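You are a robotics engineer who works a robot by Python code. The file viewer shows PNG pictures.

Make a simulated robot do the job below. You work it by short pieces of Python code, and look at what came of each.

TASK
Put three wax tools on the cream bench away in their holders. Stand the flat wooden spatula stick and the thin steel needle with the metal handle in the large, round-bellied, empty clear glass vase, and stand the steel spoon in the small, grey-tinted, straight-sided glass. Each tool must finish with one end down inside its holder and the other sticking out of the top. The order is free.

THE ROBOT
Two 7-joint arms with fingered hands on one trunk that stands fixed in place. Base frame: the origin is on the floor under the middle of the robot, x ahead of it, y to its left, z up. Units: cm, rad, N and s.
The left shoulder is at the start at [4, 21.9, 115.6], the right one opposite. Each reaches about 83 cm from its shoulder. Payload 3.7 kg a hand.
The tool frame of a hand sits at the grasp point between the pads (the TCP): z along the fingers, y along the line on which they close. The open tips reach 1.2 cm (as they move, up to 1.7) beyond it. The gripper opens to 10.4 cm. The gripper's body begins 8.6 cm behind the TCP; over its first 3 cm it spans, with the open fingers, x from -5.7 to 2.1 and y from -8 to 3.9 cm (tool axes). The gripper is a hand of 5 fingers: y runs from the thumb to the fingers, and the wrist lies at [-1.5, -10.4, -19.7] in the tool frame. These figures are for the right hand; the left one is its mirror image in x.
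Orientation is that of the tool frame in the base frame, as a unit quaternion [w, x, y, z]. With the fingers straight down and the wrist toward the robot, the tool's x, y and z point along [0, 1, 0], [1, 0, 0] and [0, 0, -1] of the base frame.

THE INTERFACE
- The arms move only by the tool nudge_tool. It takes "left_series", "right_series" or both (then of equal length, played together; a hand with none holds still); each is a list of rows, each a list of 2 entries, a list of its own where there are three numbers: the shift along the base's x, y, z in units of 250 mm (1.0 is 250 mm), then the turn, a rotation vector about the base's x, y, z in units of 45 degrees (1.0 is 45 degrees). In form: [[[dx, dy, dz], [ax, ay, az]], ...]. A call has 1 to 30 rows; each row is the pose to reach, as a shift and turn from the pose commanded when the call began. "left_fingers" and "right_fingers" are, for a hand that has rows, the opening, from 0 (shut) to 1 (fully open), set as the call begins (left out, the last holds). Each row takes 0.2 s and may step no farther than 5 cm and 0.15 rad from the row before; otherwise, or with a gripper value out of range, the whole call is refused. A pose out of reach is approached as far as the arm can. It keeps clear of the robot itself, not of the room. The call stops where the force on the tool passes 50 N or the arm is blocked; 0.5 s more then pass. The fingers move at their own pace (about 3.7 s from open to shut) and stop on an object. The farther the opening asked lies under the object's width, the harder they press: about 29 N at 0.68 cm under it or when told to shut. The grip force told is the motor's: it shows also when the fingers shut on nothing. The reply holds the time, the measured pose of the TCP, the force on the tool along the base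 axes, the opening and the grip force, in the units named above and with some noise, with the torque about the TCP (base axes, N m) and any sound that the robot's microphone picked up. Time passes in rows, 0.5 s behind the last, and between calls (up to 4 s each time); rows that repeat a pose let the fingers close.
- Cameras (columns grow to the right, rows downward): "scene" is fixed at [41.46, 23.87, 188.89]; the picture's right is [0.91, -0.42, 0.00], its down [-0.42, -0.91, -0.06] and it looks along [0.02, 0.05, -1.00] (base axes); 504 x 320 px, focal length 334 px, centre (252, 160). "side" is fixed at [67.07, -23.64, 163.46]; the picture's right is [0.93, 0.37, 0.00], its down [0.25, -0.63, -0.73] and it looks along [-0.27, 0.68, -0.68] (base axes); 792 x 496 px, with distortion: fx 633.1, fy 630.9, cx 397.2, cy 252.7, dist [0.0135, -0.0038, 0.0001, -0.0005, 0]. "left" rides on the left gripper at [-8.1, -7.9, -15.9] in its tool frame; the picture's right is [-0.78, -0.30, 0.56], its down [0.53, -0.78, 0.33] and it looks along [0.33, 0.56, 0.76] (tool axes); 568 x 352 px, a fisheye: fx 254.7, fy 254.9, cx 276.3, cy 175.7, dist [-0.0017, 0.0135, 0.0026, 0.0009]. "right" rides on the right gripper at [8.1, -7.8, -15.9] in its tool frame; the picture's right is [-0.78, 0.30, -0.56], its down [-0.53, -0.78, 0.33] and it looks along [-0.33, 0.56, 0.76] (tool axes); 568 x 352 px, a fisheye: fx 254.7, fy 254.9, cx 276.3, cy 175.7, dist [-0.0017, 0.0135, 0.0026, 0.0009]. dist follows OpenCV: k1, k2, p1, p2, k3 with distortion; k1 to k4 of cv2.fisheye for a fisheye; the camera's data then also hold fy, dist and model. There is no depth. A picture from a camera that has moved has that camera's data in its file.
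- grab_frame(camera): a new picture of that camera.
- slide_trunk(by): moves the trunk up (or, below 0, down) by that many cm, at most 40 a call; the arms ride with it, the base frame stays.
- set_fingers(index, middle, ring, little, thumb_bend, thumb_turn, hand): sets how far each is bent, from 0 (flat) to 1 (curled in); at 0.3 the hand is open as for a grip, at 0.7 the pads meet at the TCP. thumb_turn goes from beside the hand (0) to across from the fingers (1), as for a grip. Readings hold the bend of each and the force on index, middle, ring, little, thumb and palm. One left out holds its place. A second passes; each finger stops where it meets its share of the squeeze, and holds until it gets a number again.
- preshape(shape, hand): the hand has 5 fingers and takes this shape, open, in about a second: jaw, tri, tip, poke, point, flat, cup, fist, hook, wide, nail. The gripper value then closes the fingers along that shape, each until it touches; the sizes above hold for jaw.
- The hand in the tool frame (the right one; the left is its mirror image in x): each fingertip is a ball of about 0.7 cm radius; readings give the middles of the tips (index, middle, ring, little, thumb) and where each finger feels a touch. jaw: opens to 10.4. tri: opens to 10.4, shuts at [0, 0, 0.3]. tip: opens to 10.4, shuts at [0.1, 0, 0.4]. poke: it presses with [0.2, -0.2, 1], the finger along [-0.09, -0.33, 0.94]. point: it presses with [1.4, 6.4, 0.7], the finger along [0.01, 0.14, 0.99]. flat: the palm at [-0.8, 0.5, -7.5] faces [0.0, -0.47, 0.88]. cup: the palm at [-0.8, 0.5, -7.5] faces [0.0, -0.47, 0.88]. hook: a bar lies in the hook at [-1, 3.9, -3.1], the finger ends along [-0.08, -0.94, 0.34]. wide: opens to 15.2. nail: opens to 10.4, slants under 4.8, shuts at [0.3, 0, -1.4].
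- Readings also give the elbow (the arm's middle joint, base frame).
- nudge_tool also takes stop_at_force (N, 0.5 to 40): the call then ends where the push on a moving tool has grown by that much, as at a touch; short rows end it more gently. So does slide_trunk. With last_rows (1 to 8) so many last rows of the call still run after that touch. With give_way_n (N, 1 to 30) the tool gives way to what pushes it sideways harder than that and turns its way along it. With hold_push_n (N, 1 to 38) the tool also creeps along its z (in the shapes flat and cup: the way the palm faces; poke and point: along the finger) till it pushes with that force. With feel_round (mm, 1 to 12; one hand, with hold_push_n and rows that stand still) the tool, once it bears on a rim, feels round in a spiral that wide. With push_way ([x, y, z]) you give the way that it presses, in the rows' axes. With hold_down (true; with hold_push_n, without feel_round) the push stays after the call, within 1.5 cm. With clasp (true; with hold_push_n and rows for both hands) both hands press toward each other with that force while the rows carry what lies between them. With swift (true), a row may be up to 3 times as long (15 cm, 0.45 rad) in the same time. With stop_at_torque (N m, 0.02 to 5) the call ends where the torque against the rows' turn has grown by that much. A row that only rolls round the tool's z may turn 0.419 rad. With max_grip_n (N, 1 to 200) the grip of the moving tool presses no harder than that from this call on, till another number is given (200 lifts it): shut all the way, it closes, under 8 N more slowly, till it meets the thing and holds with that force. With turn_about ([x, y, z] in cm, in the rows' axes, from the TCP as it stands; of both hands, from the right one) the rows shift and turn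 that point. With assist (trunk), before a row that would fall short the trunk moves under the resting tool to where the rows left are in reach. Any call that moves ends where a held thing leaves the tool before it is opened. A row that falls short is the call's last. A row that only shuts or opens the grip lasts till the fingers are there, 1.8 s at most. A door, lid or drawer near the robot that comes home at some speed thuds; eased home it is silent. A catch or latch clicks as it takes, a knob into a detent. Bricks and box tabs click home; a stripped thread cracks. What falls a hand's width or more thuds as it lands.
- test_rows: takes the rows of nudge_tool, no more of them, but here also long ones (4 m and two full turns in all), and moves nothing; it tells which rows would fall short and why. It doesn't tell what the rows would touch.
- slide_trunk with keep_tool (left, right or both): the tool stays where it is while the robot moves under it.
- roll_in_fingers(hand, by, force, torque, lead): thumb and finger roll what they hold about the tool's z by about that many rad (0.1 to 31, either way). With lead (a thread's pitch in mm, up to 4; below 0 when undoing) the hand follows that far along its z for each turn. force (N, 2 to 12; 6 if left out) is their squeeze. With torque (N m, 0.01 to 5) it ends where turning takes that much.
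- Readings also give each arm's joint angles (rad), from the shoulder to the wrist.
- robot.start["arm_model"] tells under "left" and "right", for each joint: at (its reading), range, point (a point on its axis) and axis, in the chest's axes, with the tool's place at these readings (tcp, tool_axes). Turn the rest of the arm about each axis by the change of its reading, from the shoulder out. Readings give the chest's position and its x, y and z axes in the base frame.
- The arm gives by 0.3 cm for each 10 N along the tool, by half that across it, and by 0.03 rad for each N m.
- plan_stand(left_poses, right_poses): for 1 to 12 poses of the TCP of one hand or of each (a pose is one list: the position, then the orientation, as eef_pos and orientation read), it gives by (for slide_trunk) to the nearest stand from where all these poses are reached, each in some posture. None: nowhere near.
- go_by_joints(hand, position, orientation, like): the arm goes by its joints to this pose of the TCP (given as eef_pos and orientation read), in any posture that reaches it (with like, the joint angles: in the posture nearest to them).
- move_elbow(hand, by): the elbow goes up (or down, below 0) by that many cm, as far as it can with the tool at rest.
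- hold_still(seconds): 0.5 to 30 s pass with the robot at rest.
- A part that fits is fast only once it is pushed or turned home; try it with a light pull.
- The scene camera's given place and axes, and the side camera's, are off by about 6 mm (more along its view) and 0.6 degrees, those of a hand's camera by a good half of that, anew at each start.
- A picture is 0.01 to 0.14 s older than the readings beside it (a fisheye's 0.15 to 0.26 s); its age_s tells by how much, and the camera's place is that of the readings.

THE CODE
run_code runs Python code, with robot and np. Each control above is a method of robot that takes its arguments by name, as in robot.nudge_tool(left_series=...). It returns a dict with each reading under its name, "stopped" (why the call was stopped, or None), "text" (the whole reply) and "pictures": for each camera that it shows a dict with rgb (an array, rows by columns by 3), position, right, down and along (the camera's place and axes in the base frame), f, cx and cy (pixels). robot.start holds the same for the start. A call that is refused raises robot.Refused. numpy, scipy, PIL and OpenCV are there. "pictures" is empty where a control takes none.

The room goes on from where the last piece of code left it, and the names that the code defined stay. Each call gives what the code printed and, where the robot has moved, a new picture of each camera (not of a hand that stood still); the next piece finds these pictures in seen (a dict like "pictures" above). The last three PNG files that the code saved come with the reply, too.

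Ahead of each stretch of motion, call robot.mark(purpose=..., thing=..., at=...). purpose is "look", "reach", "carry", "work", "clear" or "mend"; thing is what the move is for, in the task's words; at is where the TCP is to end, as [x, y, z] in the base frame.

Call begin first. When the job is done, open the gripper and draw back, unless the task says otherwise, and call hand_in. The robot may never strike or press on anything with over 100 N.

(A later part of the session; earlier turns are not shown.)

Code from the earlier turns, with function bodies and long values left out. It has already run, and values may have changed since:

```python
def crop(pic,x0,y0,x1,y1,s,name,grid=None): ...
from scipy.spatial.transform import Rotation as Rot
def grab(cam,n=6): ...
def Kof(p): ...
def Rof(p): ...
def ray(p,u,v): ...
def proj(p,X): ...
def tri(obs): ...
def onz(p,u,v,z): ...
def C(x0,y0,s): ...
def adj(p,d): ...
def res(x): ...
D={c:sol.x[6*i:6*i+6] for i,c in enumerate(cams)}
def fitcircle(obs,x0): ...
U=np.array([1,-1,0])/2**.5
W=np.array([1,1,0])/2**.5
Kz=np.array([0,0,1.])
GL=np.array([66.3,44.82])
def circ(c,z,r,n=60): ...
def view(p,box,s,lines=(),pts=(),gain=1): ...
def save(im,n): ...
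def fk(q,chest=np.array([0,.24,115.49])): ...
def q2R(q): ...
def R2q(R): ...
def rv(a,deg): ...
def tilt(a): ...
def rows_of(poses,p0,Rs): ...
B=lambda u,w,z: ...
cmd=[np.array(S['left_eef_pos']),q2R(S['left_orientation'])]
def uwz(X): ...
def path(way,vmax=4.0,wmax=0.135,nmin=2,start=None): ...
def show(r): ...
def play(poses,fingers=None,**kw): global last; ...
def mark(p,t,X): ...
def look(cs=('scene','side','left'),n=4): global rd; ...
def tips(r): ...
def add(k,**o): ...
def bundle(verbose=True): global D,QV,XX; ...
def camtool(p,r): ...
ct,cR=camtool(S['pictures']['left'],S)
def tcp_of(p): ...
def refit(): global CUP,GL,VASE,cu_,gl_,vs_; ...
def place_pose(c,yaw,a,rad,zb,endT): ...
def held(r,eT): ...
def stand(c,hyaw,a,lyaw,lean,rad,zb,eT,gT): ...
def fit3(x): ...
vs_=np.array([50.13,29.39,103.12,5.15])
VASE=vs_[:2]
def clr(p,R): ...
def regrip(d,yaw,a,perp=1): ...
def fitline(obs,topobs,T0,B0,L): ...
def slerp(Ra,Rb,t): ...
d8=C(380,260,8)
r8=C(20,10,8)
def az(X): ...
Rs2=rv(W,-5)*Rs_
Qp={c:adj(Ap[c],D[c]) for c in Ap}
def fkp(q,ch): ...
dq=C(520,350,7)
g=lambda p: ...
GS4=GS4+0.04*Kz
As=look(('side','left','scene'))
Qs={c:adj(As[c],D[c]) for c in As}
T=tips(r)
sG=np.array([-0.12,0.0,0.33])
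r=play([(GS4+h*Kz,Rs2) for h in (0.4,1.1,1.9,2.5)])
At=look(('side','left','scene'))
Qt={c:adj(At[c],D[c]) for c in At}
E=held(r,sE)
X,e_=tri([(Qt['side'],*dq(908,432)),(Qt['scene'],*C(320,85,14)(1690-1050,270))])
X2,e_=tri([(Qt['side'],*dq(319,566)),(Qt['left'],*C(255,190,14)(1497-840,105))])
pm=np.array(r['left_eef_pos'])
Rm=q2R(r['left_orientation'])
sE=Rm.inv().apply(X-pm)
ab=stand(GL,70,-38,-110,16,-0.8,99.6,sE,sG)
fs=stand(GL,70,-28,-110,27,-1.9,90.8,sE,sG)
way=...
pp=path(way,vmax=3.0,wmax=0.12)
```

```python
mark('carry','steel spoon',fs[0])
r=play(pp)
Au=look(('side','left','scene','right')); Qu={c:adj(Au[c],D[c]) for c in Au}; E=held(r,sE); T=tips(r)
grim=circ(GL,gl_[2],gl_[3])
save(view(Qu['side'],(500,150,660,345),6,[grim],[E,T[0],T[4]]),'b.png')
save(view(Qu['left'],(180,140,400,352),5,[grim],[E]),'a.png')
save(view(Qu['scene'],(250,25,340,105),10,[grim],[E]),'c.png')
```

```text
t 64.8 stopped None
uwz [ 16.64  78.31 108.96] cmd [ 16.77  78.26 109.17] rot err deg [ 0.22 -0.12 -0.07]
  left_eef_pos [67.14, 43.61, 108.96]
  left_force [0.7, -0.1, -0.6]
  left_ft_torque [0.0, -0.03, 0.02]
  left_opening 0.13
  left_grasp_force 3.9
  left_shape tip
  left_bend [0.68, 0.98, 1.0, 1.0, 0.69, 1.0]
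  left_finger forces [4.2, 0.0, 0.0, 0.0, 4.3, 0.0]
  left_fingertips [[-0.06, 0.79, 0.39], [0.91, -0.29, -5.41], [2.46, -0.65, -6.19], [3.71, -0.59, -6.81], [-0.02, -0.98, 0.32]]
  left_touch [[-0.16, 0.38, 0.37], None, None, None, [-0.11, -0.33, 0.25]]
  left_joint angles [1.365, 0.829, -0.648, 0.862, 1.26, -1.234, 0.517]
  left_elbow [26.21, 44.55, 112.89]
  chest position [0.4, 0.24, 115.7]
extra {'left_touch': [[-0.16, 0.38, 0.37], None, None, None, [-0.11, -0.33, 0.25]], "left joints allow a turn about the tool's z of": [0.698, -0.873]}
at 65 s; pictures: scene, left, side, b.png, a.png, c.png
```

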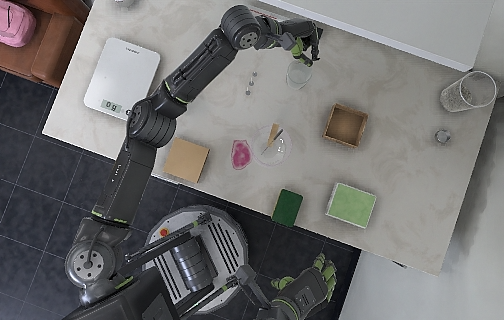

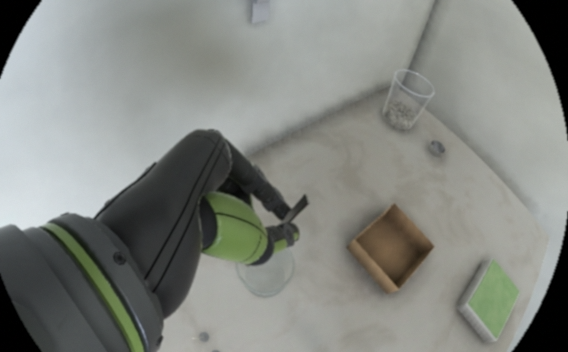

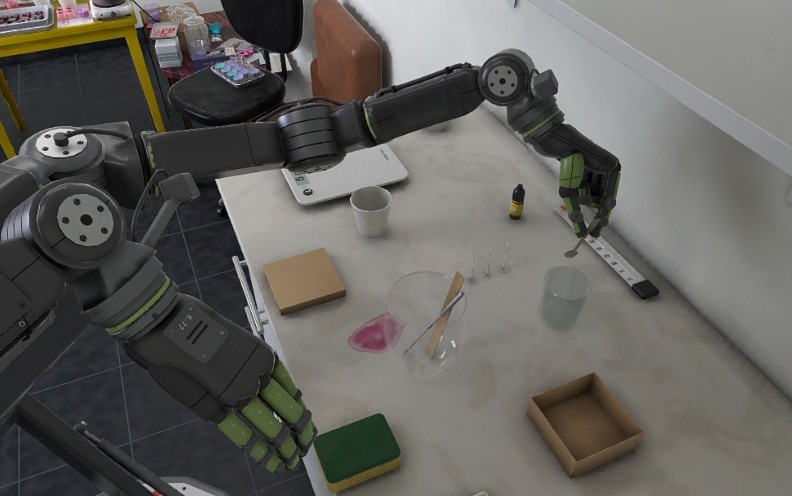

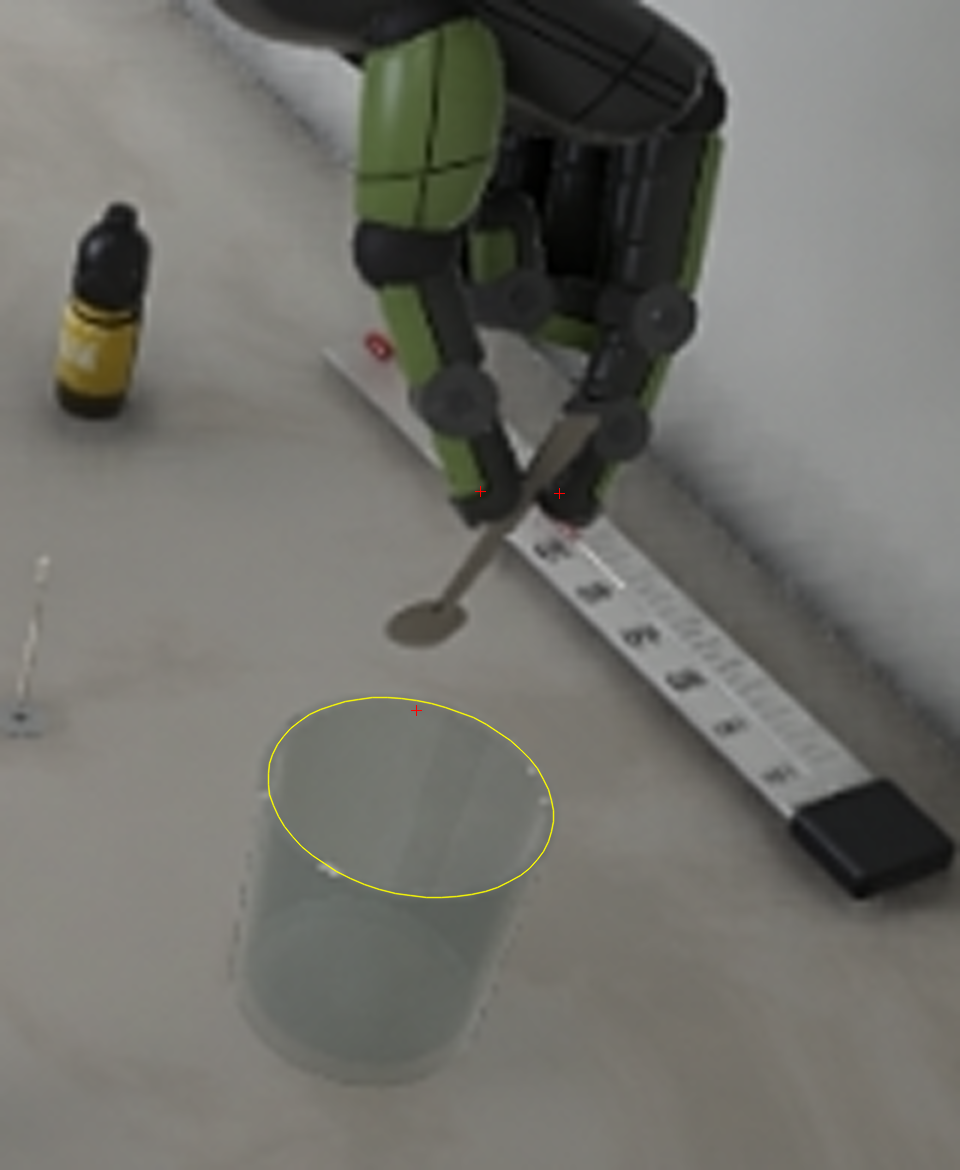

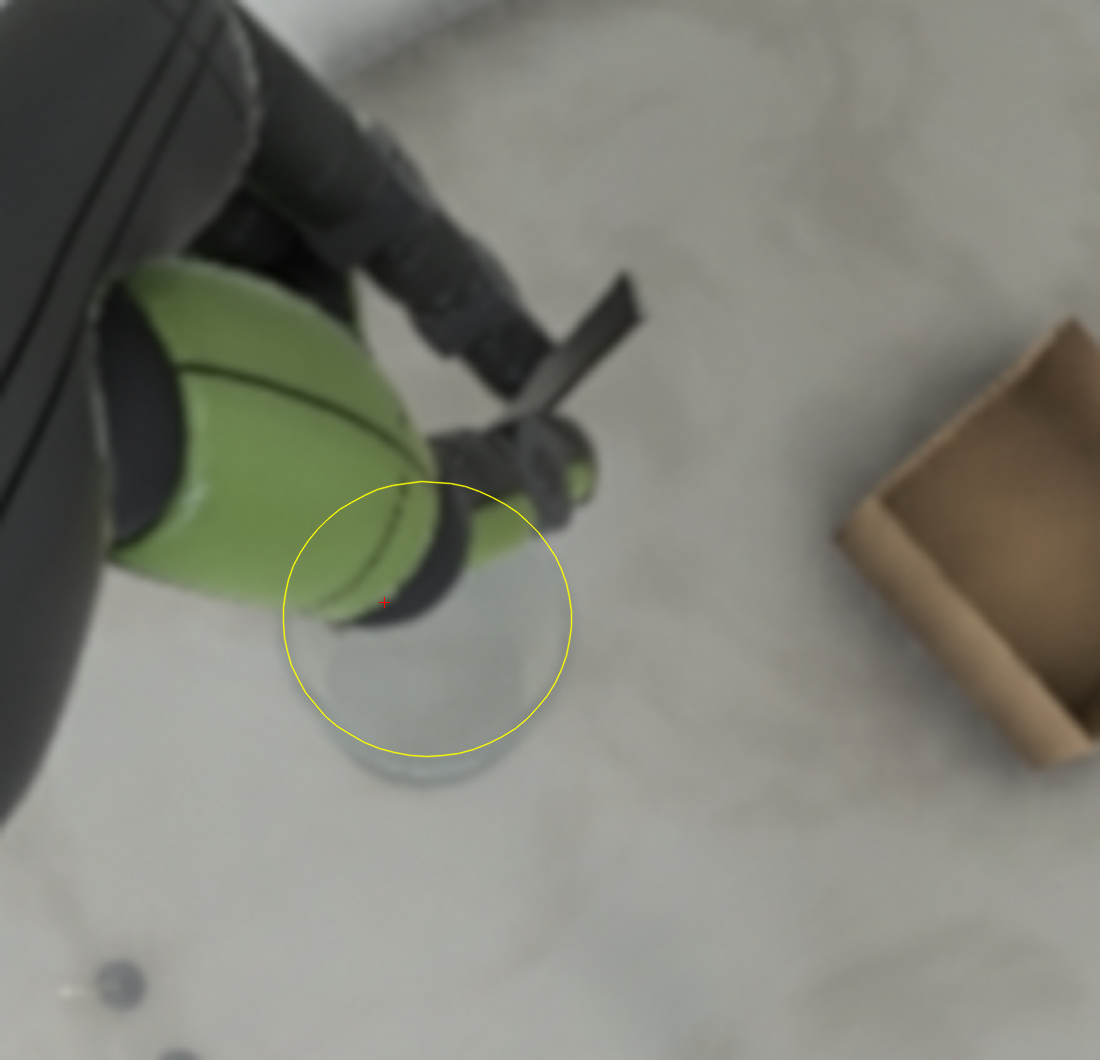

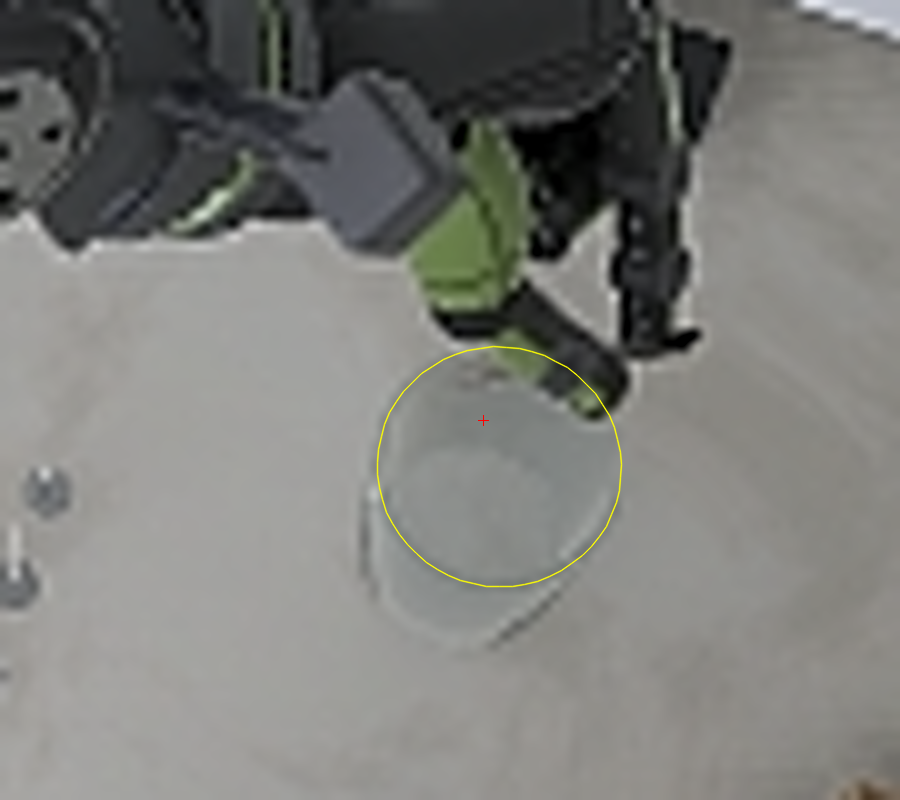

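```python
du=C(500,150,6); lu=C(180,140,5); cu=C(250,25,10)
X,e_=tri([(Qu['side'],*du(410,645)),(Qu['scene'],*cu(455,370))]); print(uwz(X),e_)
X1,e_=tri([(Qu['side'],*du(410,645)),(Qu['left'],*lu(330,620))]); print(uwz(X1),e_)
X2,e_=tri([(Qu['side'],*du(583,417)),(Qu['left'],*lu(636,293)),(Qu['scene'],*cu(698,335))]); print(uwz(X2),e_,np.linalg.norm(X-X2),np.linalg.norm(X1-X2))
pm=np.array(r['left_eef_pos']); Rm=q2R(r['left_orientation'])
o,v=ray(Qu['side'],*du(410,645)); ts=np.arange(80,110,.02); c=o+ts[:,None]*v; k=np.argmin(np.abs(np.linalg.norm(c-X2,axis=1)-13.0)+(c[:,2]>105)*9); X3=c[k]; print(uwz(X3))
sE=Rm.inv().apply(X3-pm); print(sE,Rm.inv().apply(X2-pm))
w1=stand(GL,70,-40,-110,21,-0.6,97.0,sE,sG); w2=stand(GL,70,-35,-110,27,-1.7,92.0,sE,sG)
pp=path([w1,w2],vmax=2.5)
for a,b in pp: print(uwz(a),uwz(a+b.apply(sE)),uwz(a+b.apply([4.6,1.5,-4])))
print(robot.test_rows(left_series=rows_of(pp+[(w2[0]-1.6*Kz,w2[1])],*cmd))['text'])
```

```text
[ 13.17  79.77 100.29] [0.1, 0.1]
[ 13.17  79.41 100.38] [0.17, 0.17]
[ 18.11  78.01 111.81] [0.05, 0.22, 0.19] 12.657794614389289 12.527349538231592
[ 12.94  79.86 100.03]
[8.62 0.6  4.61] [-2.92  0.09 -1.35]
[ 17.06  78.15 108.53] [13.61 79.52 99.47] [ 11.8   81.57 108.62]
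[ 17.56  77.97 107.22] [14.47 79.12 98.  ] [ 12.27  81.36 107.01]
[ 17.69  77.92 105.12] [14.68 79.01 95.87] [ 12.4   81.29 104.85]
[ 17.66  77.93 103.  ] [14.4  79.1  93.84] [ 12.37  81.3  102.9 ]
[ 17.6   77.95 101.58] [13.97 79.26 92.58] [ 12.31  81.32 101.75]
[ 17.55  77.97 100.88] [13.67 79.38 92.  ] [ 12.27  81.34 101.23]
every row is in reach
left fingertips at the last pose, as now bent (base frame): [[68.3, 42.9, 98.9], [65.6, 46.4, 103.1], [64.6, 47.7, 102.7], [64.0, 48.9, 102.5], [66.8, 42.3, 99.0]]
at 65 s; pictures: scene, side
```

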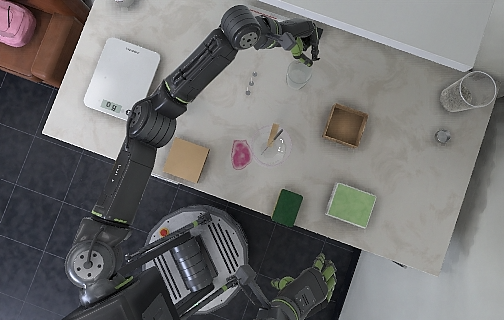

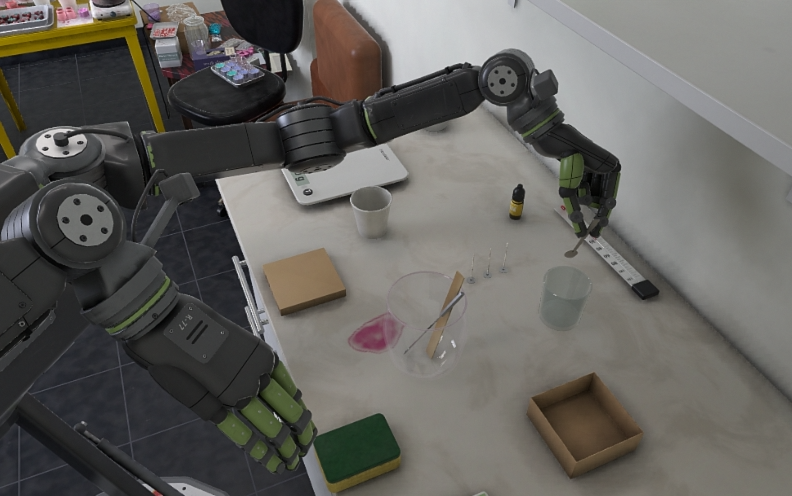

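```python
mark('carry','steel spoon',w2[0]-1.2*Kz)
r=play(pp)
if not r['stopped']:
    r=play([(w2[0]+(0.04*U-0.2*Kz)*i,w2[1]) for i in range(1,8)],stop_at_force=0.8)
Av=look(('side','left','scene')); Qv={c:adj(Av[c],D[c]) for c in Av}; E=held(r,sE); T=tips(r); print(uwz(E),uwz(T[[0,4]]))
save(view(Qv['side'],(510,210,640,345),8,[],[E]),'b.png')
save(view(Qv['left'],(180,140,400,352),5,[grim],[E]),'a.png')
```

```text
t 66.3 stopped None
uwz [ 17.59  77.99 100.81] cmd [ 17.55  77.97 100.88] rot err deg [0.06 0.02 0.08]
  left_eef_pos [67.59, 42.71, 100.81]
  left_force [-1.3, 0.0, -0.2]
  left_ft_torque [-0.02, 0.02, -0.01]
  left_opening 0.13
  left_grasp_force 3.9
  left_shape tip
  left_bend [0.68, 0.98, 1.0, 1.0, 0.69, 1.0]
  left_finger forces [4.3, 0.1, 0.0, 0.1, 4.3, 0.0]
  left_fingertips [[-0.06, 0.79, 0.39], [0.91, -0.29, -5.41], [2.46, -0.65, -6.19], [3.71, -0.59, -6.81], [0.17, -0.9, 0.33]]
  left_touch [[-0.07, 0.22, 0.42], None, None, None, [0.03, -0.32, 0.33]]
  left_joint angles [1.19, 0.85, -0.684, 0.939, 1.286, -1.082, 0.559]
  left_elbow [24.72, 44.5, 108.86]
  chest position [0.22, 0.24, 115.72]
extra {'left_touch': [[-0.07, 0.22, 0.42], None, None, None, [0.03, -0.32, 0.33]], "left joints allow a turn about the tool's z of": [0.698, -1.047]}
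t 68.1 stopped None
uwz [17.78 77.92 99.31] cmd [17.83 77.97 99.48] rot err deg [0.06 0.02 0.08]
  left_eef_pos [67.67, 42.53, 99.31]
  left_force [-0.2, 0.0, 0.3]
  left_ft_torque [0.02, -0.01, -0.01]
  left_opening 0.13
  left_grasp_force 3.9
  left_shape tip
  left_bend [0.68, 0.98, 1.0, 1.0, 0.69, 1.0]
  left_finger forces [4.5, 0.0, 0.0, 0.0, 4.3, 0.0]
  left_fingertips [[-0.06, 0.79, 0.39], [0.91, -0.29, -5.41], [2.46, -0.65, -6.19], [3.71, -0.59, -6.81], [0.17, -0.9, 0.33]]
  left_touch [[-0.1, 0.3, 0.33], None, None, None, [0.04, -0.34, 0.31]]
  left_joint angles [1.162, 0.845, -0.679, 0.935, 1.288, -1.056, 0.552]
  left_elbow [24.83, 44.85, 108.38]
  chest position [0.22, 0.23, 115.72]
extra {'left_touch': [[-0.1, 0.3, 0.33], None, None, None, [0.04, -0.34, 0.31]], "left joints allow a turn about the tool's z of": [0.698, -1.047]}
[13.88 79.33 90.44] [[18.29 78.57 98.99]
 [17.55 77.03 98.99]]
at 68 s; pictures: scene, left, side, b.png, a.png
```

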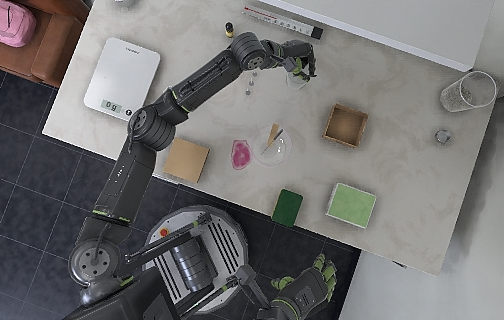

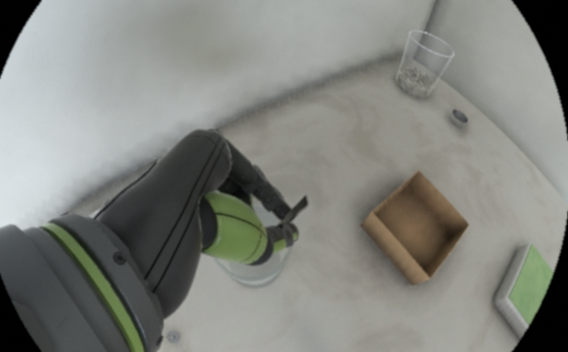

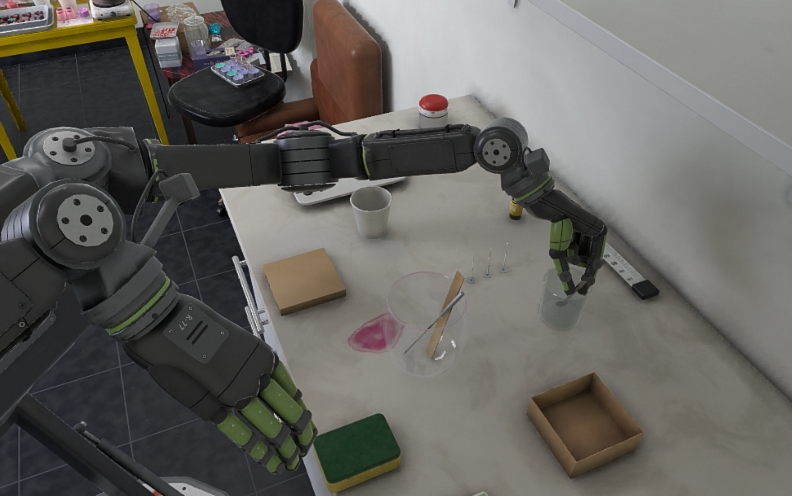

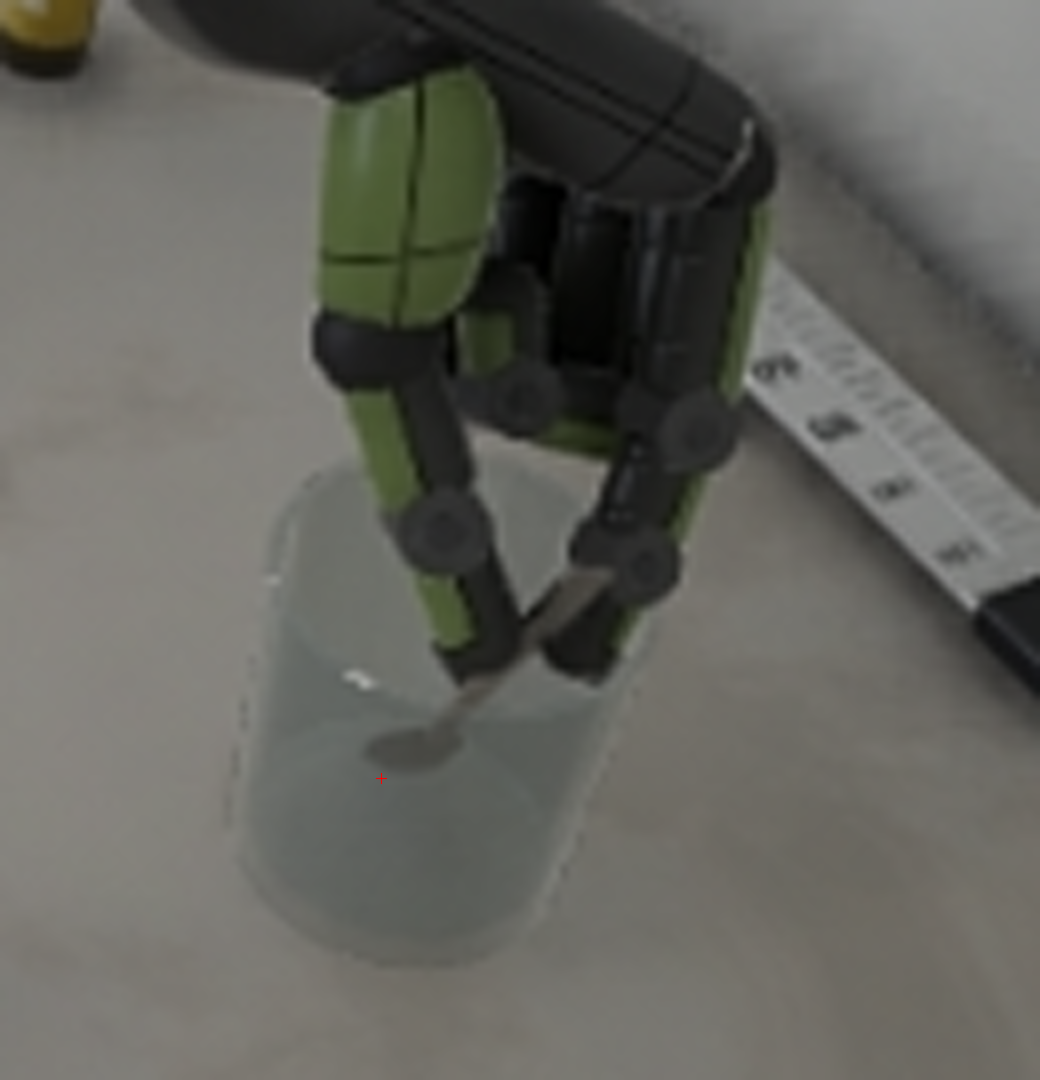

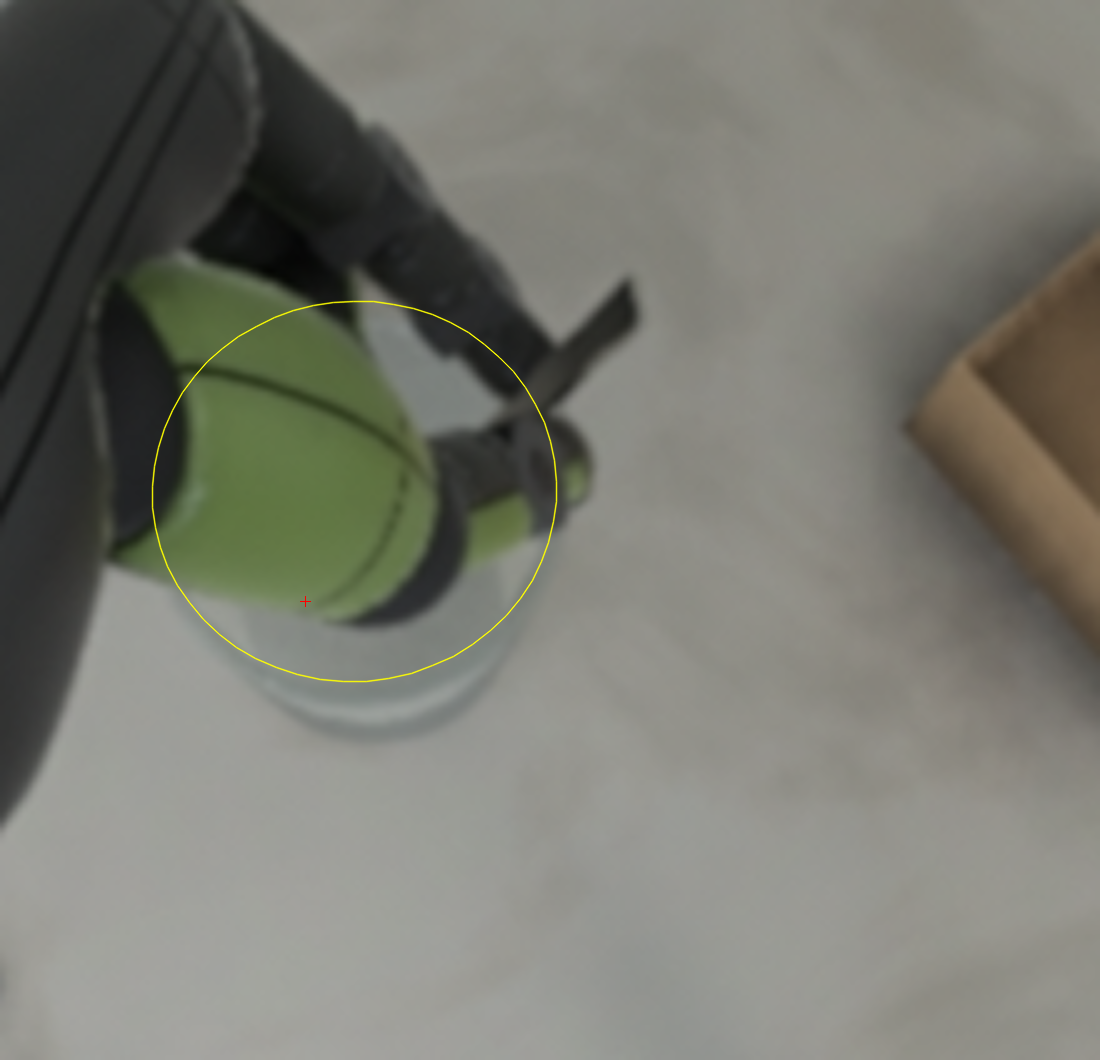

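```python
mark('clear','steel spoon',cmd[0])
r=play([tuple(cmd)]*3,fingers=0.2)
Aw=look(('side','left','scene','right'),8); Qw={c:adj(Aw[c],D[c]) for c in Aw}; Qw['right']=dict(QV['right'],rgb=Aw['right']['rgb'])
save(np.hstack([view(Qw['side'],(510,210,640,345),7),view(Qw['left'],(200,165,335,300),7)]),'b.png')
save(np.hstack([view(Qw['side'],(380,260,480,380),8),view(Qw['scene'],(245,112,305,172),16)]),'a.png')
```

```text
t 69.8 stopped None
uwz [17.77 77.93 99.34] cmd [17.83 77.97 99.48] rot err deg [0.06 0.02 0.08]
  left_eef_pos [67.67, 42.54, 99.34]
  left_force [0.3, -0.3, 0.8]
  left_mean force [0.05, 0.31, 0.22]
  left_ft_torque [0.0, 0.02, 0.01]
  left_opening 2.25
  left_grasp_force 0.1
  left_shape tip
  left_bend [0.62, 0.94, 0.95, 0.96, 0.61, 1.0]
  left_finger forces [0.1, 0.1, 0.0, 0.0, 0.0, 0.0]
  left_fingertips [[0.01, 1.67, 0.41], [0.8, -0.27, -4.81], [2.52, -0.76, -5.56], [3.75, -0.76, -6.17], [0.02, -1.89, 0.33]]
  left_joint angles [1.164, 0.845, -0.679, 0.935, 1.288, -1.056, 0.552]
  left_elbow [24.83, 44.85, 108.38]
  chest position [0.22, 0.24, 115.72]
extra {'left_mean force': [0.05, 0.31, 0.22], 'right_mean force': [-0.17, 0.03, -0.16], "left joints allow a turn about the tool's z of": [0.698, -1.047]}
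at 70 s; pictures: scene, left, side, b.png, a.png
```

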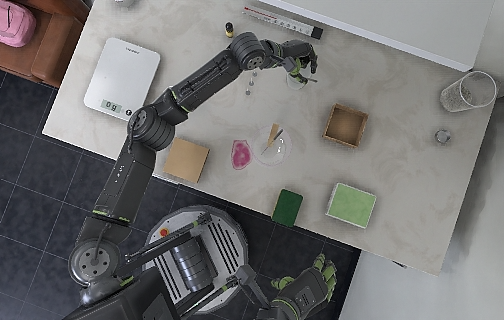

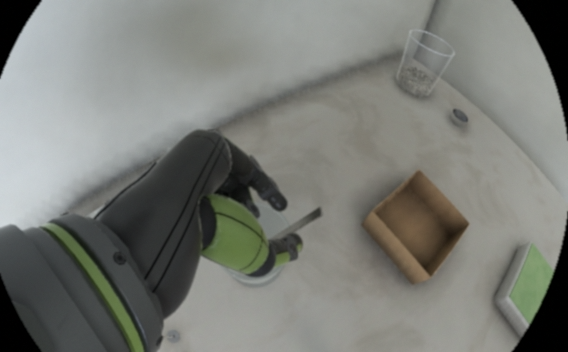

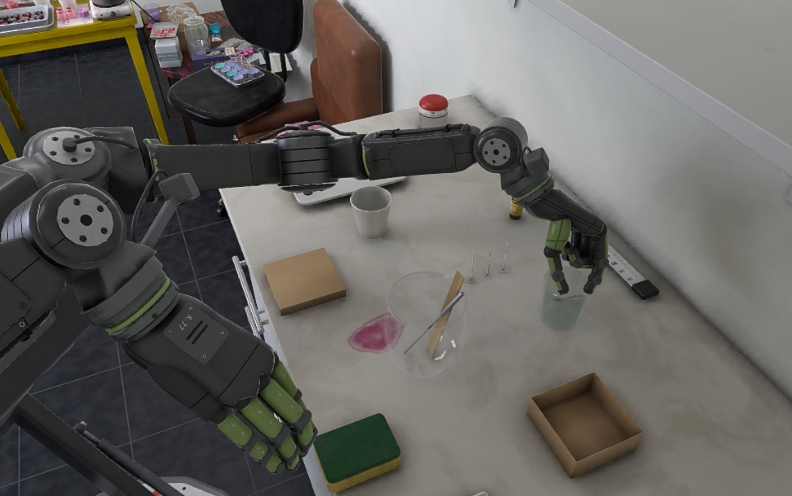

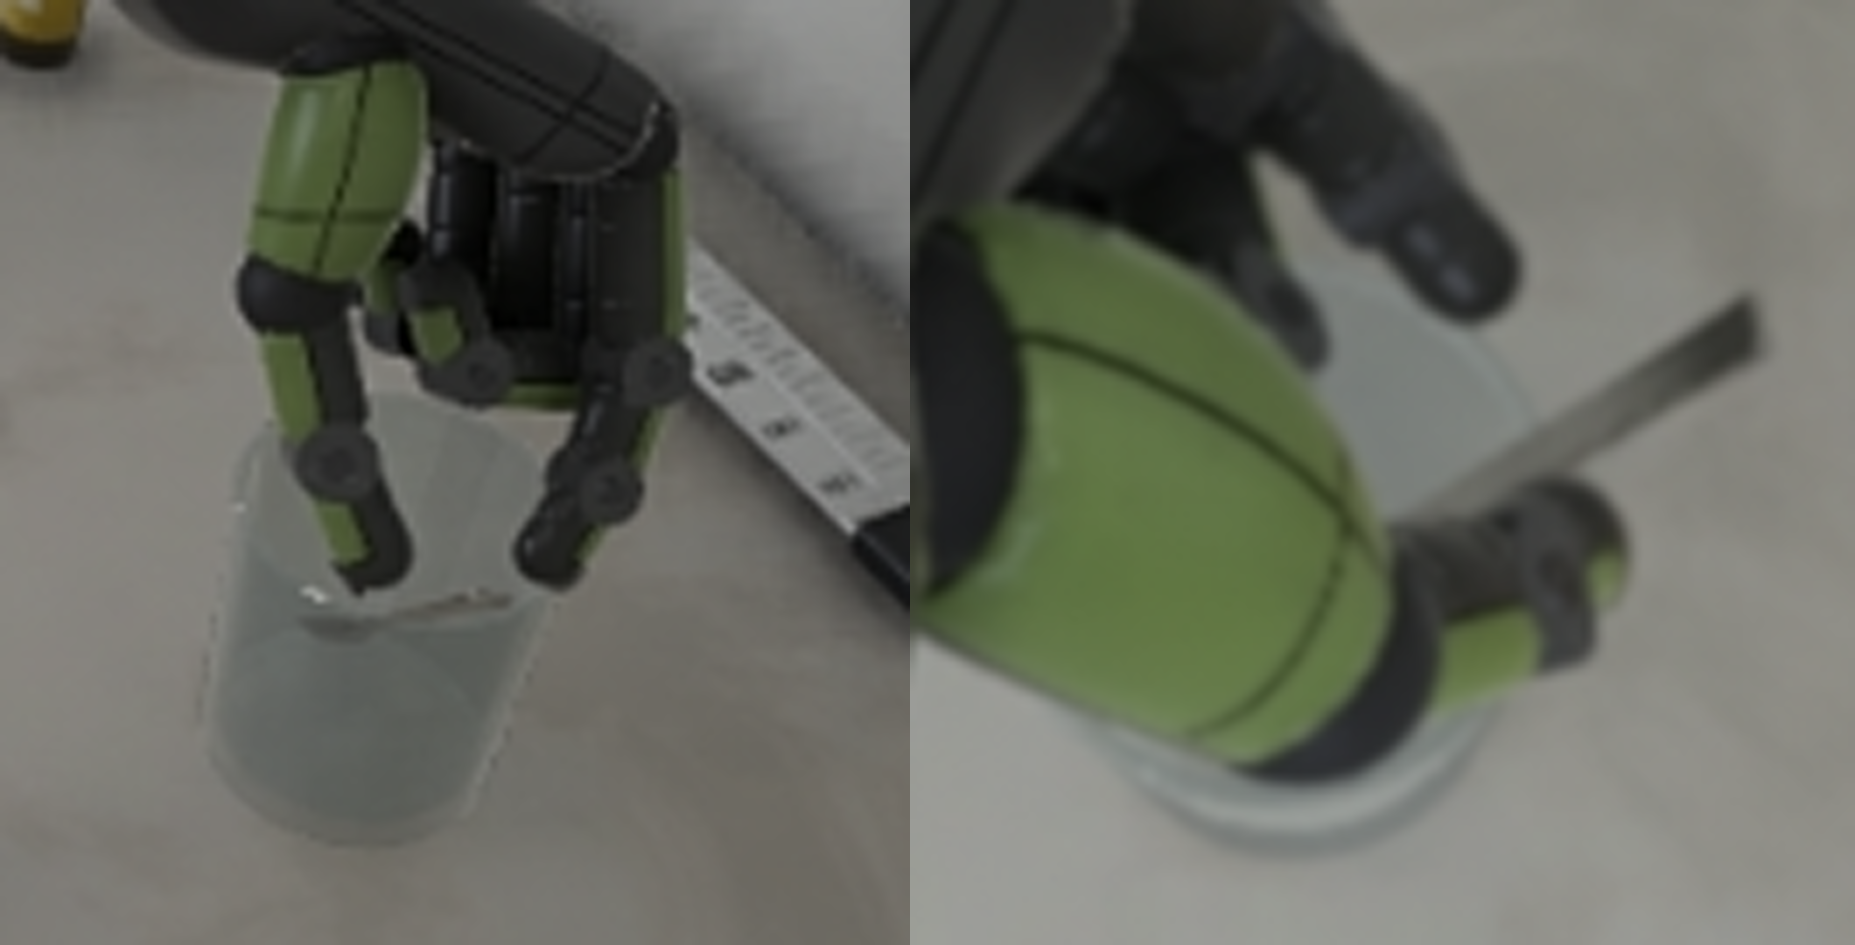

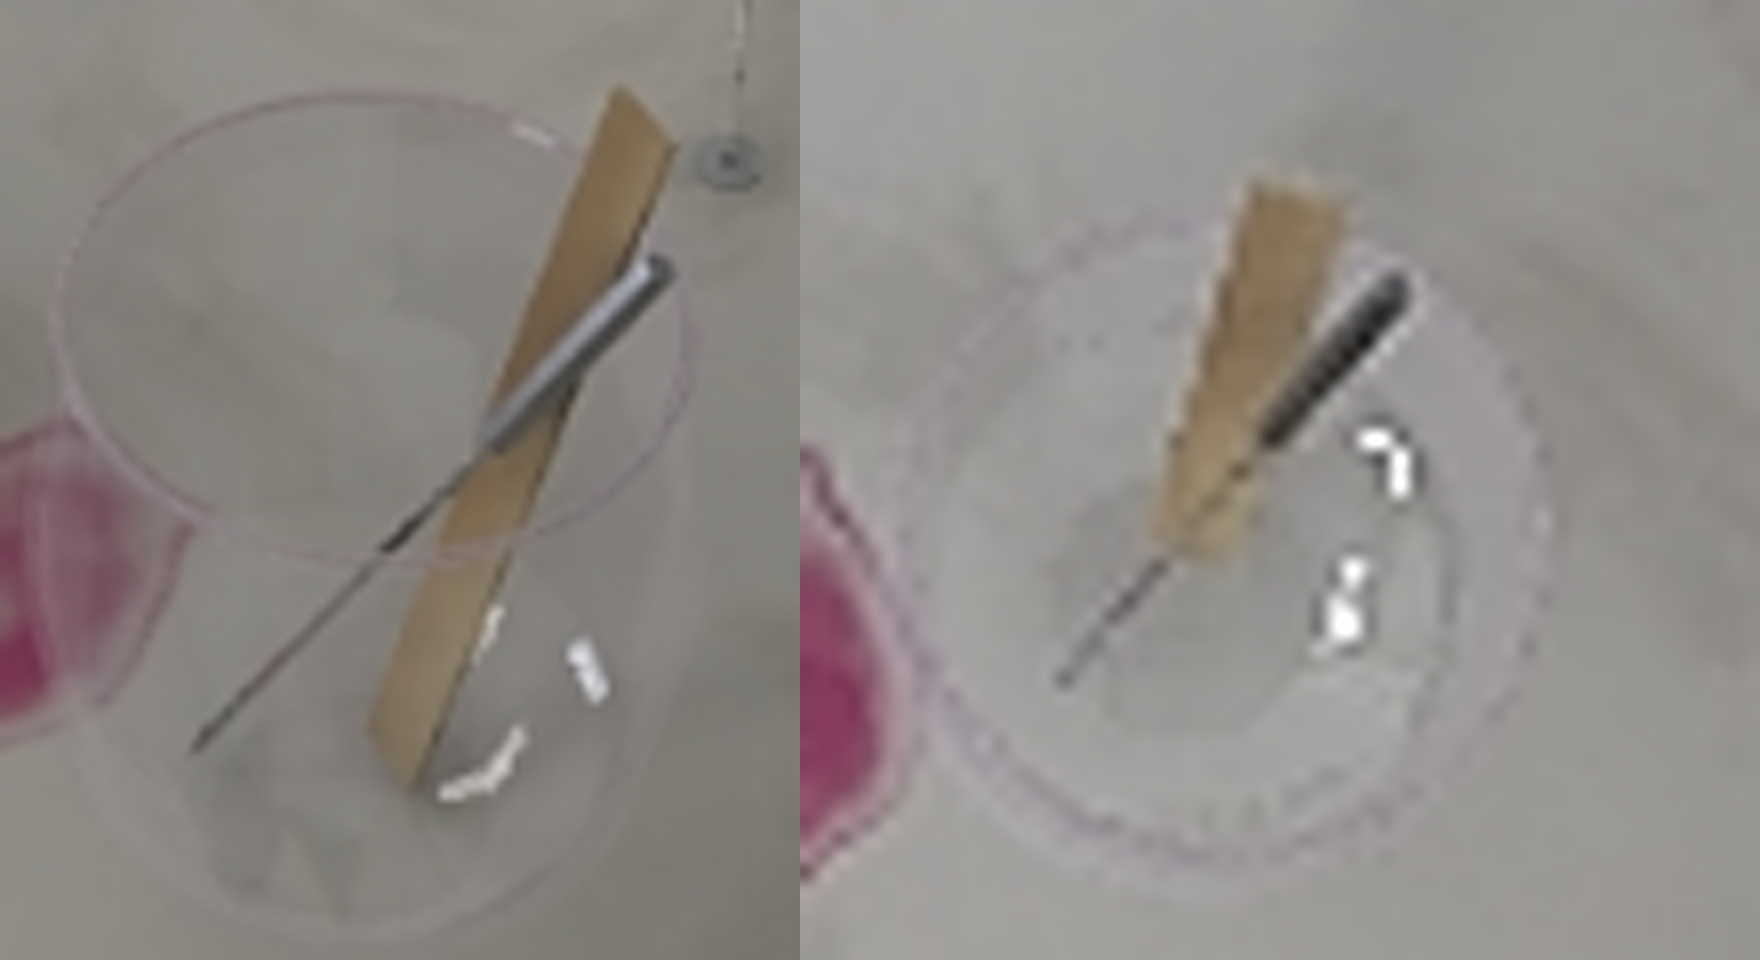

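```python
c16=C(245,112,16)
NT,e1=tri([(Qw['side'],*d8(660,268)),(Qw['scene'],*c16(598,283)),(Qw['right'],*r8(466,170))]); NB,e2=tri([(Qw['side'],*d8(192,753)),(Qw['scene'],*c16(258,688))])
NJ,e3=tri([(Qw['side'],*d8(488,445)),(Qw['scene'],*c16(467,443)),(Qw['right'],*r8(407,448))])
print(uwz(NT),e1,uwz(NJ),e3,uwz(NB),e2,np.linalg.norm(NT-NB),az(NT),az(NB),vs_)
STK=[tri([(Qw['scene'],*c16(*a)),(Qw['side'],*d8(*b))]) for a,b in [((450,178),(619,86)),((548,203),(679,146)),((348,545),(368,737)),((438,562),(414,795))]]
for X,e_ in STK: print(uwz(X),e_)
stkP=np.vstack([np.linspace(STK[0][0]*(1-t)+STK[1][0]*t,STK[2][0]*(1-t)+STK[3][0]*t,60) for t in(0,.25,.5,.75,1)])
nd=(NT-NB)/np.linalg.norm(NT-NB); ndl=np.linspace(NT,NT-5*nd,25)
chains=[[(0,-1.42,.38,.72),(0,-2.35,-1.25,.9),(0,-3.5,-5,1.15),(0,-3.5,-9,2.2)],
        [(-.1,1.35,.42,.65),(-.15,2.18,-.75,.85),(-.4,3.2,-2.9,.95),(-.8,3.0,-7.3,1.5)],
        [(.8,-.4,-4.75,.7),(1,.6,-3.1,.85),(1.3,2.8,-2.6,.95),(1.4,3.2,-7,1.2)]]
SP=np.vstack([np.linspace(a,b,6) for c in chains for a,b in zip(c[:-1],c[1:])])
gT=np.array([-0.05,-0.04,0.4])
out=[]
for d_ in (1.2,1.6,2.0,2.5,3.0,3.5,4.0):
    best=[]
    for yaw in range(-40,50,5):
        for a in range(10,65,5):
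            for sk in (-8,0,8):
                R=regrip(d_,yaw,a)[1]; ax=np.cross(nd,R.apply([0,1,0])); R=rv(ax/np.linalg.norm(ax),sk)*R
                p=NT-d_*nd-R.apply(gT); c=clr(p,R); best.append((c[:3].min(),yaw,a,sk,c))
    best.sort(key=lambda t:-t[0])
    for b in best[:3]+[x for x in best if x[3]==0][:2]: print(d_,b[1:])
```

```text
[ 15.89  60.81 103.41] [0.08, 0.08, 0.07] [14.9  58.32 99.18] [0.02, 0.07, 0.07] [12.92 53.86 90.77] [0.05, 0.05] 14.724276567126964 (-14.8, 4.79) (143.2, 2.9) [ 50.1   29.36 102.99   5.15]
[ 13.03  61.4  104.74] [0.03, 0.03]
[ 14.64  61.6  104.73] [0.02, 0.02]
[13.62 56.97 90.43] [0.0, 0.0]
[15.25 57.16 90.61] [0.06, 0.06]
1.2 (0, 60, 8, array([-0.17, -0.25, -0.34,  0.29]))
1.2 (0, 55, 8, array([-0.17, -0.25, -0.34,  0.29]))
1.2 (0, 50, 8, array([-0.18, -0.27, -0.35,  0.29]))
1.2 (0, 50, 0, array([-0.09, -0.35, -0.33,  0.31]))
1.2 (0, 55, 0, array([-0.09, -0.36, -0.32,  0.31]))
1.6 (0, 55, 0, array([ 0.09, -0.23, -0.23,  0.31]))
1.6 (0, 45, 0, array([ 0.08, -0.23, -0.24,  0.31]))
1.6 (0, 50, -8, array([ 0.17, -0.25, -0.2 ,  0.31]))
1.6 (0, 55, 0, array([ 0.09, -0.23, -0.23,  0.31]))
1.6 (0, 45, 0, array([ 0.08, -0.23, -0.24,  0.31]))
2.0 (0, 45, -8, array([ 0.35, -0.13, -0.17,  0.31]))
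2.0 (0, 40, -8, array([ 0.34, -0.15, -0.18,  0.31]))
2.0 (0, 50, -8, array([ 0.35, -0.19, -0.17,  0.31]))
2.0 (0, 50, 0, array([ 0.26, -0.2 , -0.19,  0.31]))
2.0 (0, 55, 0, array([ 0.27, -0.21, -0.19,  0.31]))
2.5 (0, 50, -8, array([ 0.57, -0.12, -0.08,  0.31]))
2.5 (0, 35, -8, array([ 0.55, -0.13, -0.1 ,  0.31]))
2.5 (0, 40, -8, array([ 0.56, -0.14, -0.09,  0.31]))
2.5 (0, 45, 0, array([ 0.48, -0.17, -0.12,  0.31]))
2.5 (-5, 50, 0, array([ 0.39,  0.12, -0.22,  0.31]))
3.0 (0, 45, -8, array([ 0.77, -0.03,  0.02,  0.3 ]))
3.0 (0, 40, -8, array([ 0.77, -0.07,  0.01,  0.3 ]))
3.0 (-5, 50, -8, array([ 0.69,  0.16, -0.08,  0.3 ]))
3.0 (-5, 45, 0, array([ 0.6 ,  0.07, -0.13,  0.31]))
3.0 (-5, 40, 0, array([ 0.6 , -0.04, -0.14,  0.31]))
3.5 (-5, 45, -8, array([ 0.87,  0.22, -0.01,  0.31]))
3.5 (-5, 40, -8, array([ 0.88,  0.23, -0.02,  0.31]))
3.5 (-5, 35, -8, array([ 0.88,  0.11, -0.02,  0.31]))
3.5 (-5, 40, 0, array([ 0.8 ,  0.  , -0.05,  0.31]))
3.5 (-10, 45, 0, array([ 0.72,  0.15, -0.14,  0.31]))
4.0 (-5, 40, -8, array([0.77, 0.26, 0.06, 0.3 ]))
4.0 (-5, 35, -8, array([0.91, 0.18, 0.06, 0.3 ]))
4.0 (-5, 35, 0, array([1.  , 0.02, 0.02, 0.31]))
4.0 (-5, 35, 0, array([1.  , 0.02, 0.02, 0.31]))
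4.0 (-10, 40, 0, array([ 0.85,  0.17, -0.08,  0.31]))
at 70 s; pictures: none, as the robot has not moved
```

```python
def needle_at(th,tip):
    Pr=np.r_[VASE,103.0]+4.55*rv(Kz,th).apply(W); n=(Pr-tip)/np.linalg.norm(Pr-tip); return tip+14.7*n,n
def cage(th,d_,yaw,a,back=0,lat=0,tip=None,top=None):
    tp,n=needle_at(th,NB if tip is None else tip)
    if top is not None: tp=top; n=(top-tip)/np.linalg.norm(top-tip)
    R=rv(Kz,yaw)*tilt(a); y=R.apply([0,1,0]); y2=y-(y@n)*n; y2/=np.linalg.norm(y2); R=Rot.from_rotvec(np.cross(y,y2))*R
    m=R.apply([0,0,-1]); m-=(m@n)*n; m/=np.linalg.norm(m)
    return tp-d_*n-R.apply(gT)+back*m+lat*y2,R,m
print(uwz(needle_at(-14.5,NB)[0]))
for yaw in (-5,-10,-15,-20):
    for back in (0.4,0.6):
        for lat in (0,0.15):
            p,R,m=cage(-14.5,2.8,yaw,45,back,lat); print(yaw,back,lat,clr(p,R))
for th in (-25,-35,-45,-52):
    for dy in (8,3,-2):
        p,R,m=cage(th,2.6,th+dy,42,0.2 if th>-30 else 0,0.3); print(th,dy,clr(p,R)[:3])
```

```text
[ 15.89  60.8  103.38]
-5 0.4 0 [0.86 0.16 0.22 0.36]
-5 0.4 0.15 [0.91 0.01 0.24 0.22]
-5 0.6 0 [1.02 0.16 0.42 0.43]
-5 0.6 0.15 [1.08 0.02 0.44 0.29]
-10 0.4 0 [0.76 0.5  0.11 0.36]
-10 0.4 0.15 [0.82 0.35 0.15 0.22]
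-10 0.6 0 [0.92 0.51 0.31 0.43]
-10 0.6 0.15 [0.98 0.36 0.34 0.29]
-15 0.4 0 [0.67 0.83 0.01 0.36]
-15 0.4 0.15 [0.74 0.68 0.05 0.22]
-15 0.6 0 [0.82 0.85 0.2  0.43]
-15 0.6 0.15 [0.89 0.7  0.24 0.29]
-20 0.4 0 [ 0.57  1.13 -0.09  0.36]
-20 0.4 0.15 [ 0.65  0.99 -0.04  0.22]
-20 0.6 0 [0.64 1.16 0.09 0.43]
-20 0.6 0.15 [0.78 1.02 0.14 0.29]
-25 8 [ 0.76 -0.11  0.15]
-25 3 [0.68 0.2  0.08]
-25 -2 [0.61 0.52 0.01]
-35 8 [ 0.65 -0.2   0.42]
-35 3 [0.58 0.1  0.35]
-35 -2 [0.51 0.41 0.24]
-45 8 [ 0.68 -0.26  0.81]
-45 3 [0.61 0.05 0.66]
-45 -2 [0.55 0.37 0.5 ]
-52 8 [ 0.69 -0.29  1.01]
-52 3 [0.62 0.03 0.83]
-52 -2 [0.55 0.34 0.66]
at 70 s; pictures: none, as the robot has not moved
```

```python
pE,RE,m=cage(-14.5,2.8,-10,45,0.6,0.1)
up=(m*0.5+Kz); up/=np.linalg.norm(up)
for s_ in np.arange(0,4.1,0.5): print(s_,uwz(pE+s_*up),clr(pE+s_*up,RE))
preE=pE+3.5*up
c0=cmd[0]; e=rv(Kz,-110).apply(W)
way=[(c0-0.8*e+4.5*Kz,cmd[1]),(B(16,73,108.5),slerp(cmd[1],RE,.25)),(B(15.3,63,110),slerp(cmd[1],RE,.72)),(B(15.1,58.3,108),slerp(cmd[1],RE,.95)),(preE,RE)]
pp=path(way,vmax=3.5)
for a,b in pp: print(uwz(a),clr(a,b),'cam',uwz(a+b.apply(ct)),'wrist',uwz(a+b.apply([1.5,-10.4,-19.7])))
sweep=[cage(th,d_,yw,a,bk,lt)[:2] for th,d_,yw,a,bk,lt in [(-16,2.8,-17,45,.6,.42),(-24,2.75,-26,44,.5,.38),(-33,2.7,-36,43,.3,.33),(-42,2.65,-45,42,.12,.3),(-50,2.6,-53,41,0,.25)]]
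print(robot.test_rows(left_series=rows_of(pp+[(pE,RE)]+sweep,*cmd))['text'])
```

```text
0.0 [ 15.35  58.68 101.59] [0.96 0.41 0.32 0.34]
0.5 [ 15.32  58.52 102.06] [1.11 0.52 0.62 0.57]
1.0 [ 15.29  58.36 102.53] [1.26 0.7  0.91 0.85]
1.5 [ 15.26  58.2  103.  ] [1.41 0.98 1.2  1.16]
2.0 [ 15.23  58.04 103.48] [1.58 1.3  1.49 1.48]
2.5 [ 15.21  57.88 103.95] [1.83 1.65 1.77 1.81]
3.0 [ 15.18  57.72 104.42] [2.13 1.93 2.07 2.13]
3.5 [ 15.15  57.56 104.89] [2.47 2.25 2.35 2.47]
4.0 [ 15.12  57.4  105.37] [2.85 2.59 2.64 2.81]
[ 17.65  78.12 100.6 ] [13.47 16.88 13.14 13.86] cam [ 12.68  72.5  118.52] wrist [  2.27  73.17 116.01]
[ 17.26  78.29 102.87] [13.96 17.31 13.5  14.25] cam [ 12.29  72.66 120.79] wrist [  1.88  73.34 118.28]
[ 16.77  77.39 105.81] [13.63 16.77 13.05 13.83] cam [ 12.02  71.17 123.59] wrist [  1.59  72.41 121.41]
[ 16.49  76.05 107.04] [12.74 15.63 12.   12.92] cam [ 12.07  68.67 124.46] wrist [  1.69  70.97 122.97]
[ 16.27  74.74 107.82] [11.88 14.53 11.01 12.05] cam [ 12.06  66.23 124.77] wrist [  1.86  69.5  124.06]
[ 16.06  73.42 108.37] [11.02 13.41 10.04 11.16] cam [ 11.94  63.8  124.74] wrist [  2.05  67.96 124.88]
[ 15.87  72.05 108.75] [10.08 12.24  9.05 10.2 ] cam [ 11.71  61.37 124.44] wrist [  2.25  66.31 125.49]
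[ 15.73  70.66 109.09] [ 9.14 11.1   8.08  9.24] cam [ 11.4   59.   124.01] wrist [  2.47  64.6  126.  ]
[ 15.61  69.26 109.38] [ 8.27 10.    7.13  8.35] cam [ 11.01  56.71 123.47] wrist [  2.7   62.83 126.42]
[ 15.53  67.85 109.61] [7.5  8.98 6.22 7.55] cam [ 10.52  54.51 122.82] wrist [  2.94  61.02 126.74]
[ 15.46  66.45 109.8 ] [6.83 8.04 5.42 6.84] cam [  9.94  52.45 122.07] wrist [  3.16  59.18 126.95]
[ 15.4   65.06 109.93] [6.29 7.23 4.77 6.25] cam [  9.27  50.51 121.25] wrist [  3.34  57.32 127.05]
[ 15.34  63.68 109.99] [5.89 6.55 4.28 5.81] cam [  8.5   48.74 120.35] wrist [  3.48  55.47 127.04]
[ 15.26  62.31 109.96] [5.62 6.02 3.98 5.49] cam [  7.65  47.12 119.37] wrist [  3.56  53.61 126.87]
[ 15.18  60.9  109.65] [5.29 5.47 3.69 4.98] cam [  6.72  45.61 118.14] wrist [  3.59  51.72 126.39]
[ 15.11  59.53 109.03] [4.9  4.91 3.46 4.42] cam [  5.76  44.3  116.64] wrist [  3.58  49.89 125.54]
[ 15.1   58.32 108.02] [4.38 4.26 3.24 3.9 ] cam [  4.82  43.3  114.81] wrist [  3.57  48.22 124.26]
[ 15.13  57.76 106.03] [3.04 2.86 2.52 2.82] cam [  4.33  42.92 112.39] wrist [  3.58  47.42 122.1 ]
[ 15.15  57.56 104.89] [2.47 2.25 2.35 2.47] cam [  4.14  42.81 111.09] wrist [  3.59  47.13 120.89]
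every row is in reach
left fingertips at the last pose, as now bent (base frame): [[53.3, 27.1, 101.2], [50.7, 29.6, 105.5], [51.5, 30.1, 107.2], [52.0, 30.2, 108.4], [53.6, 30.6, 101.1]]
at 70 s; pictures: scene, side
```

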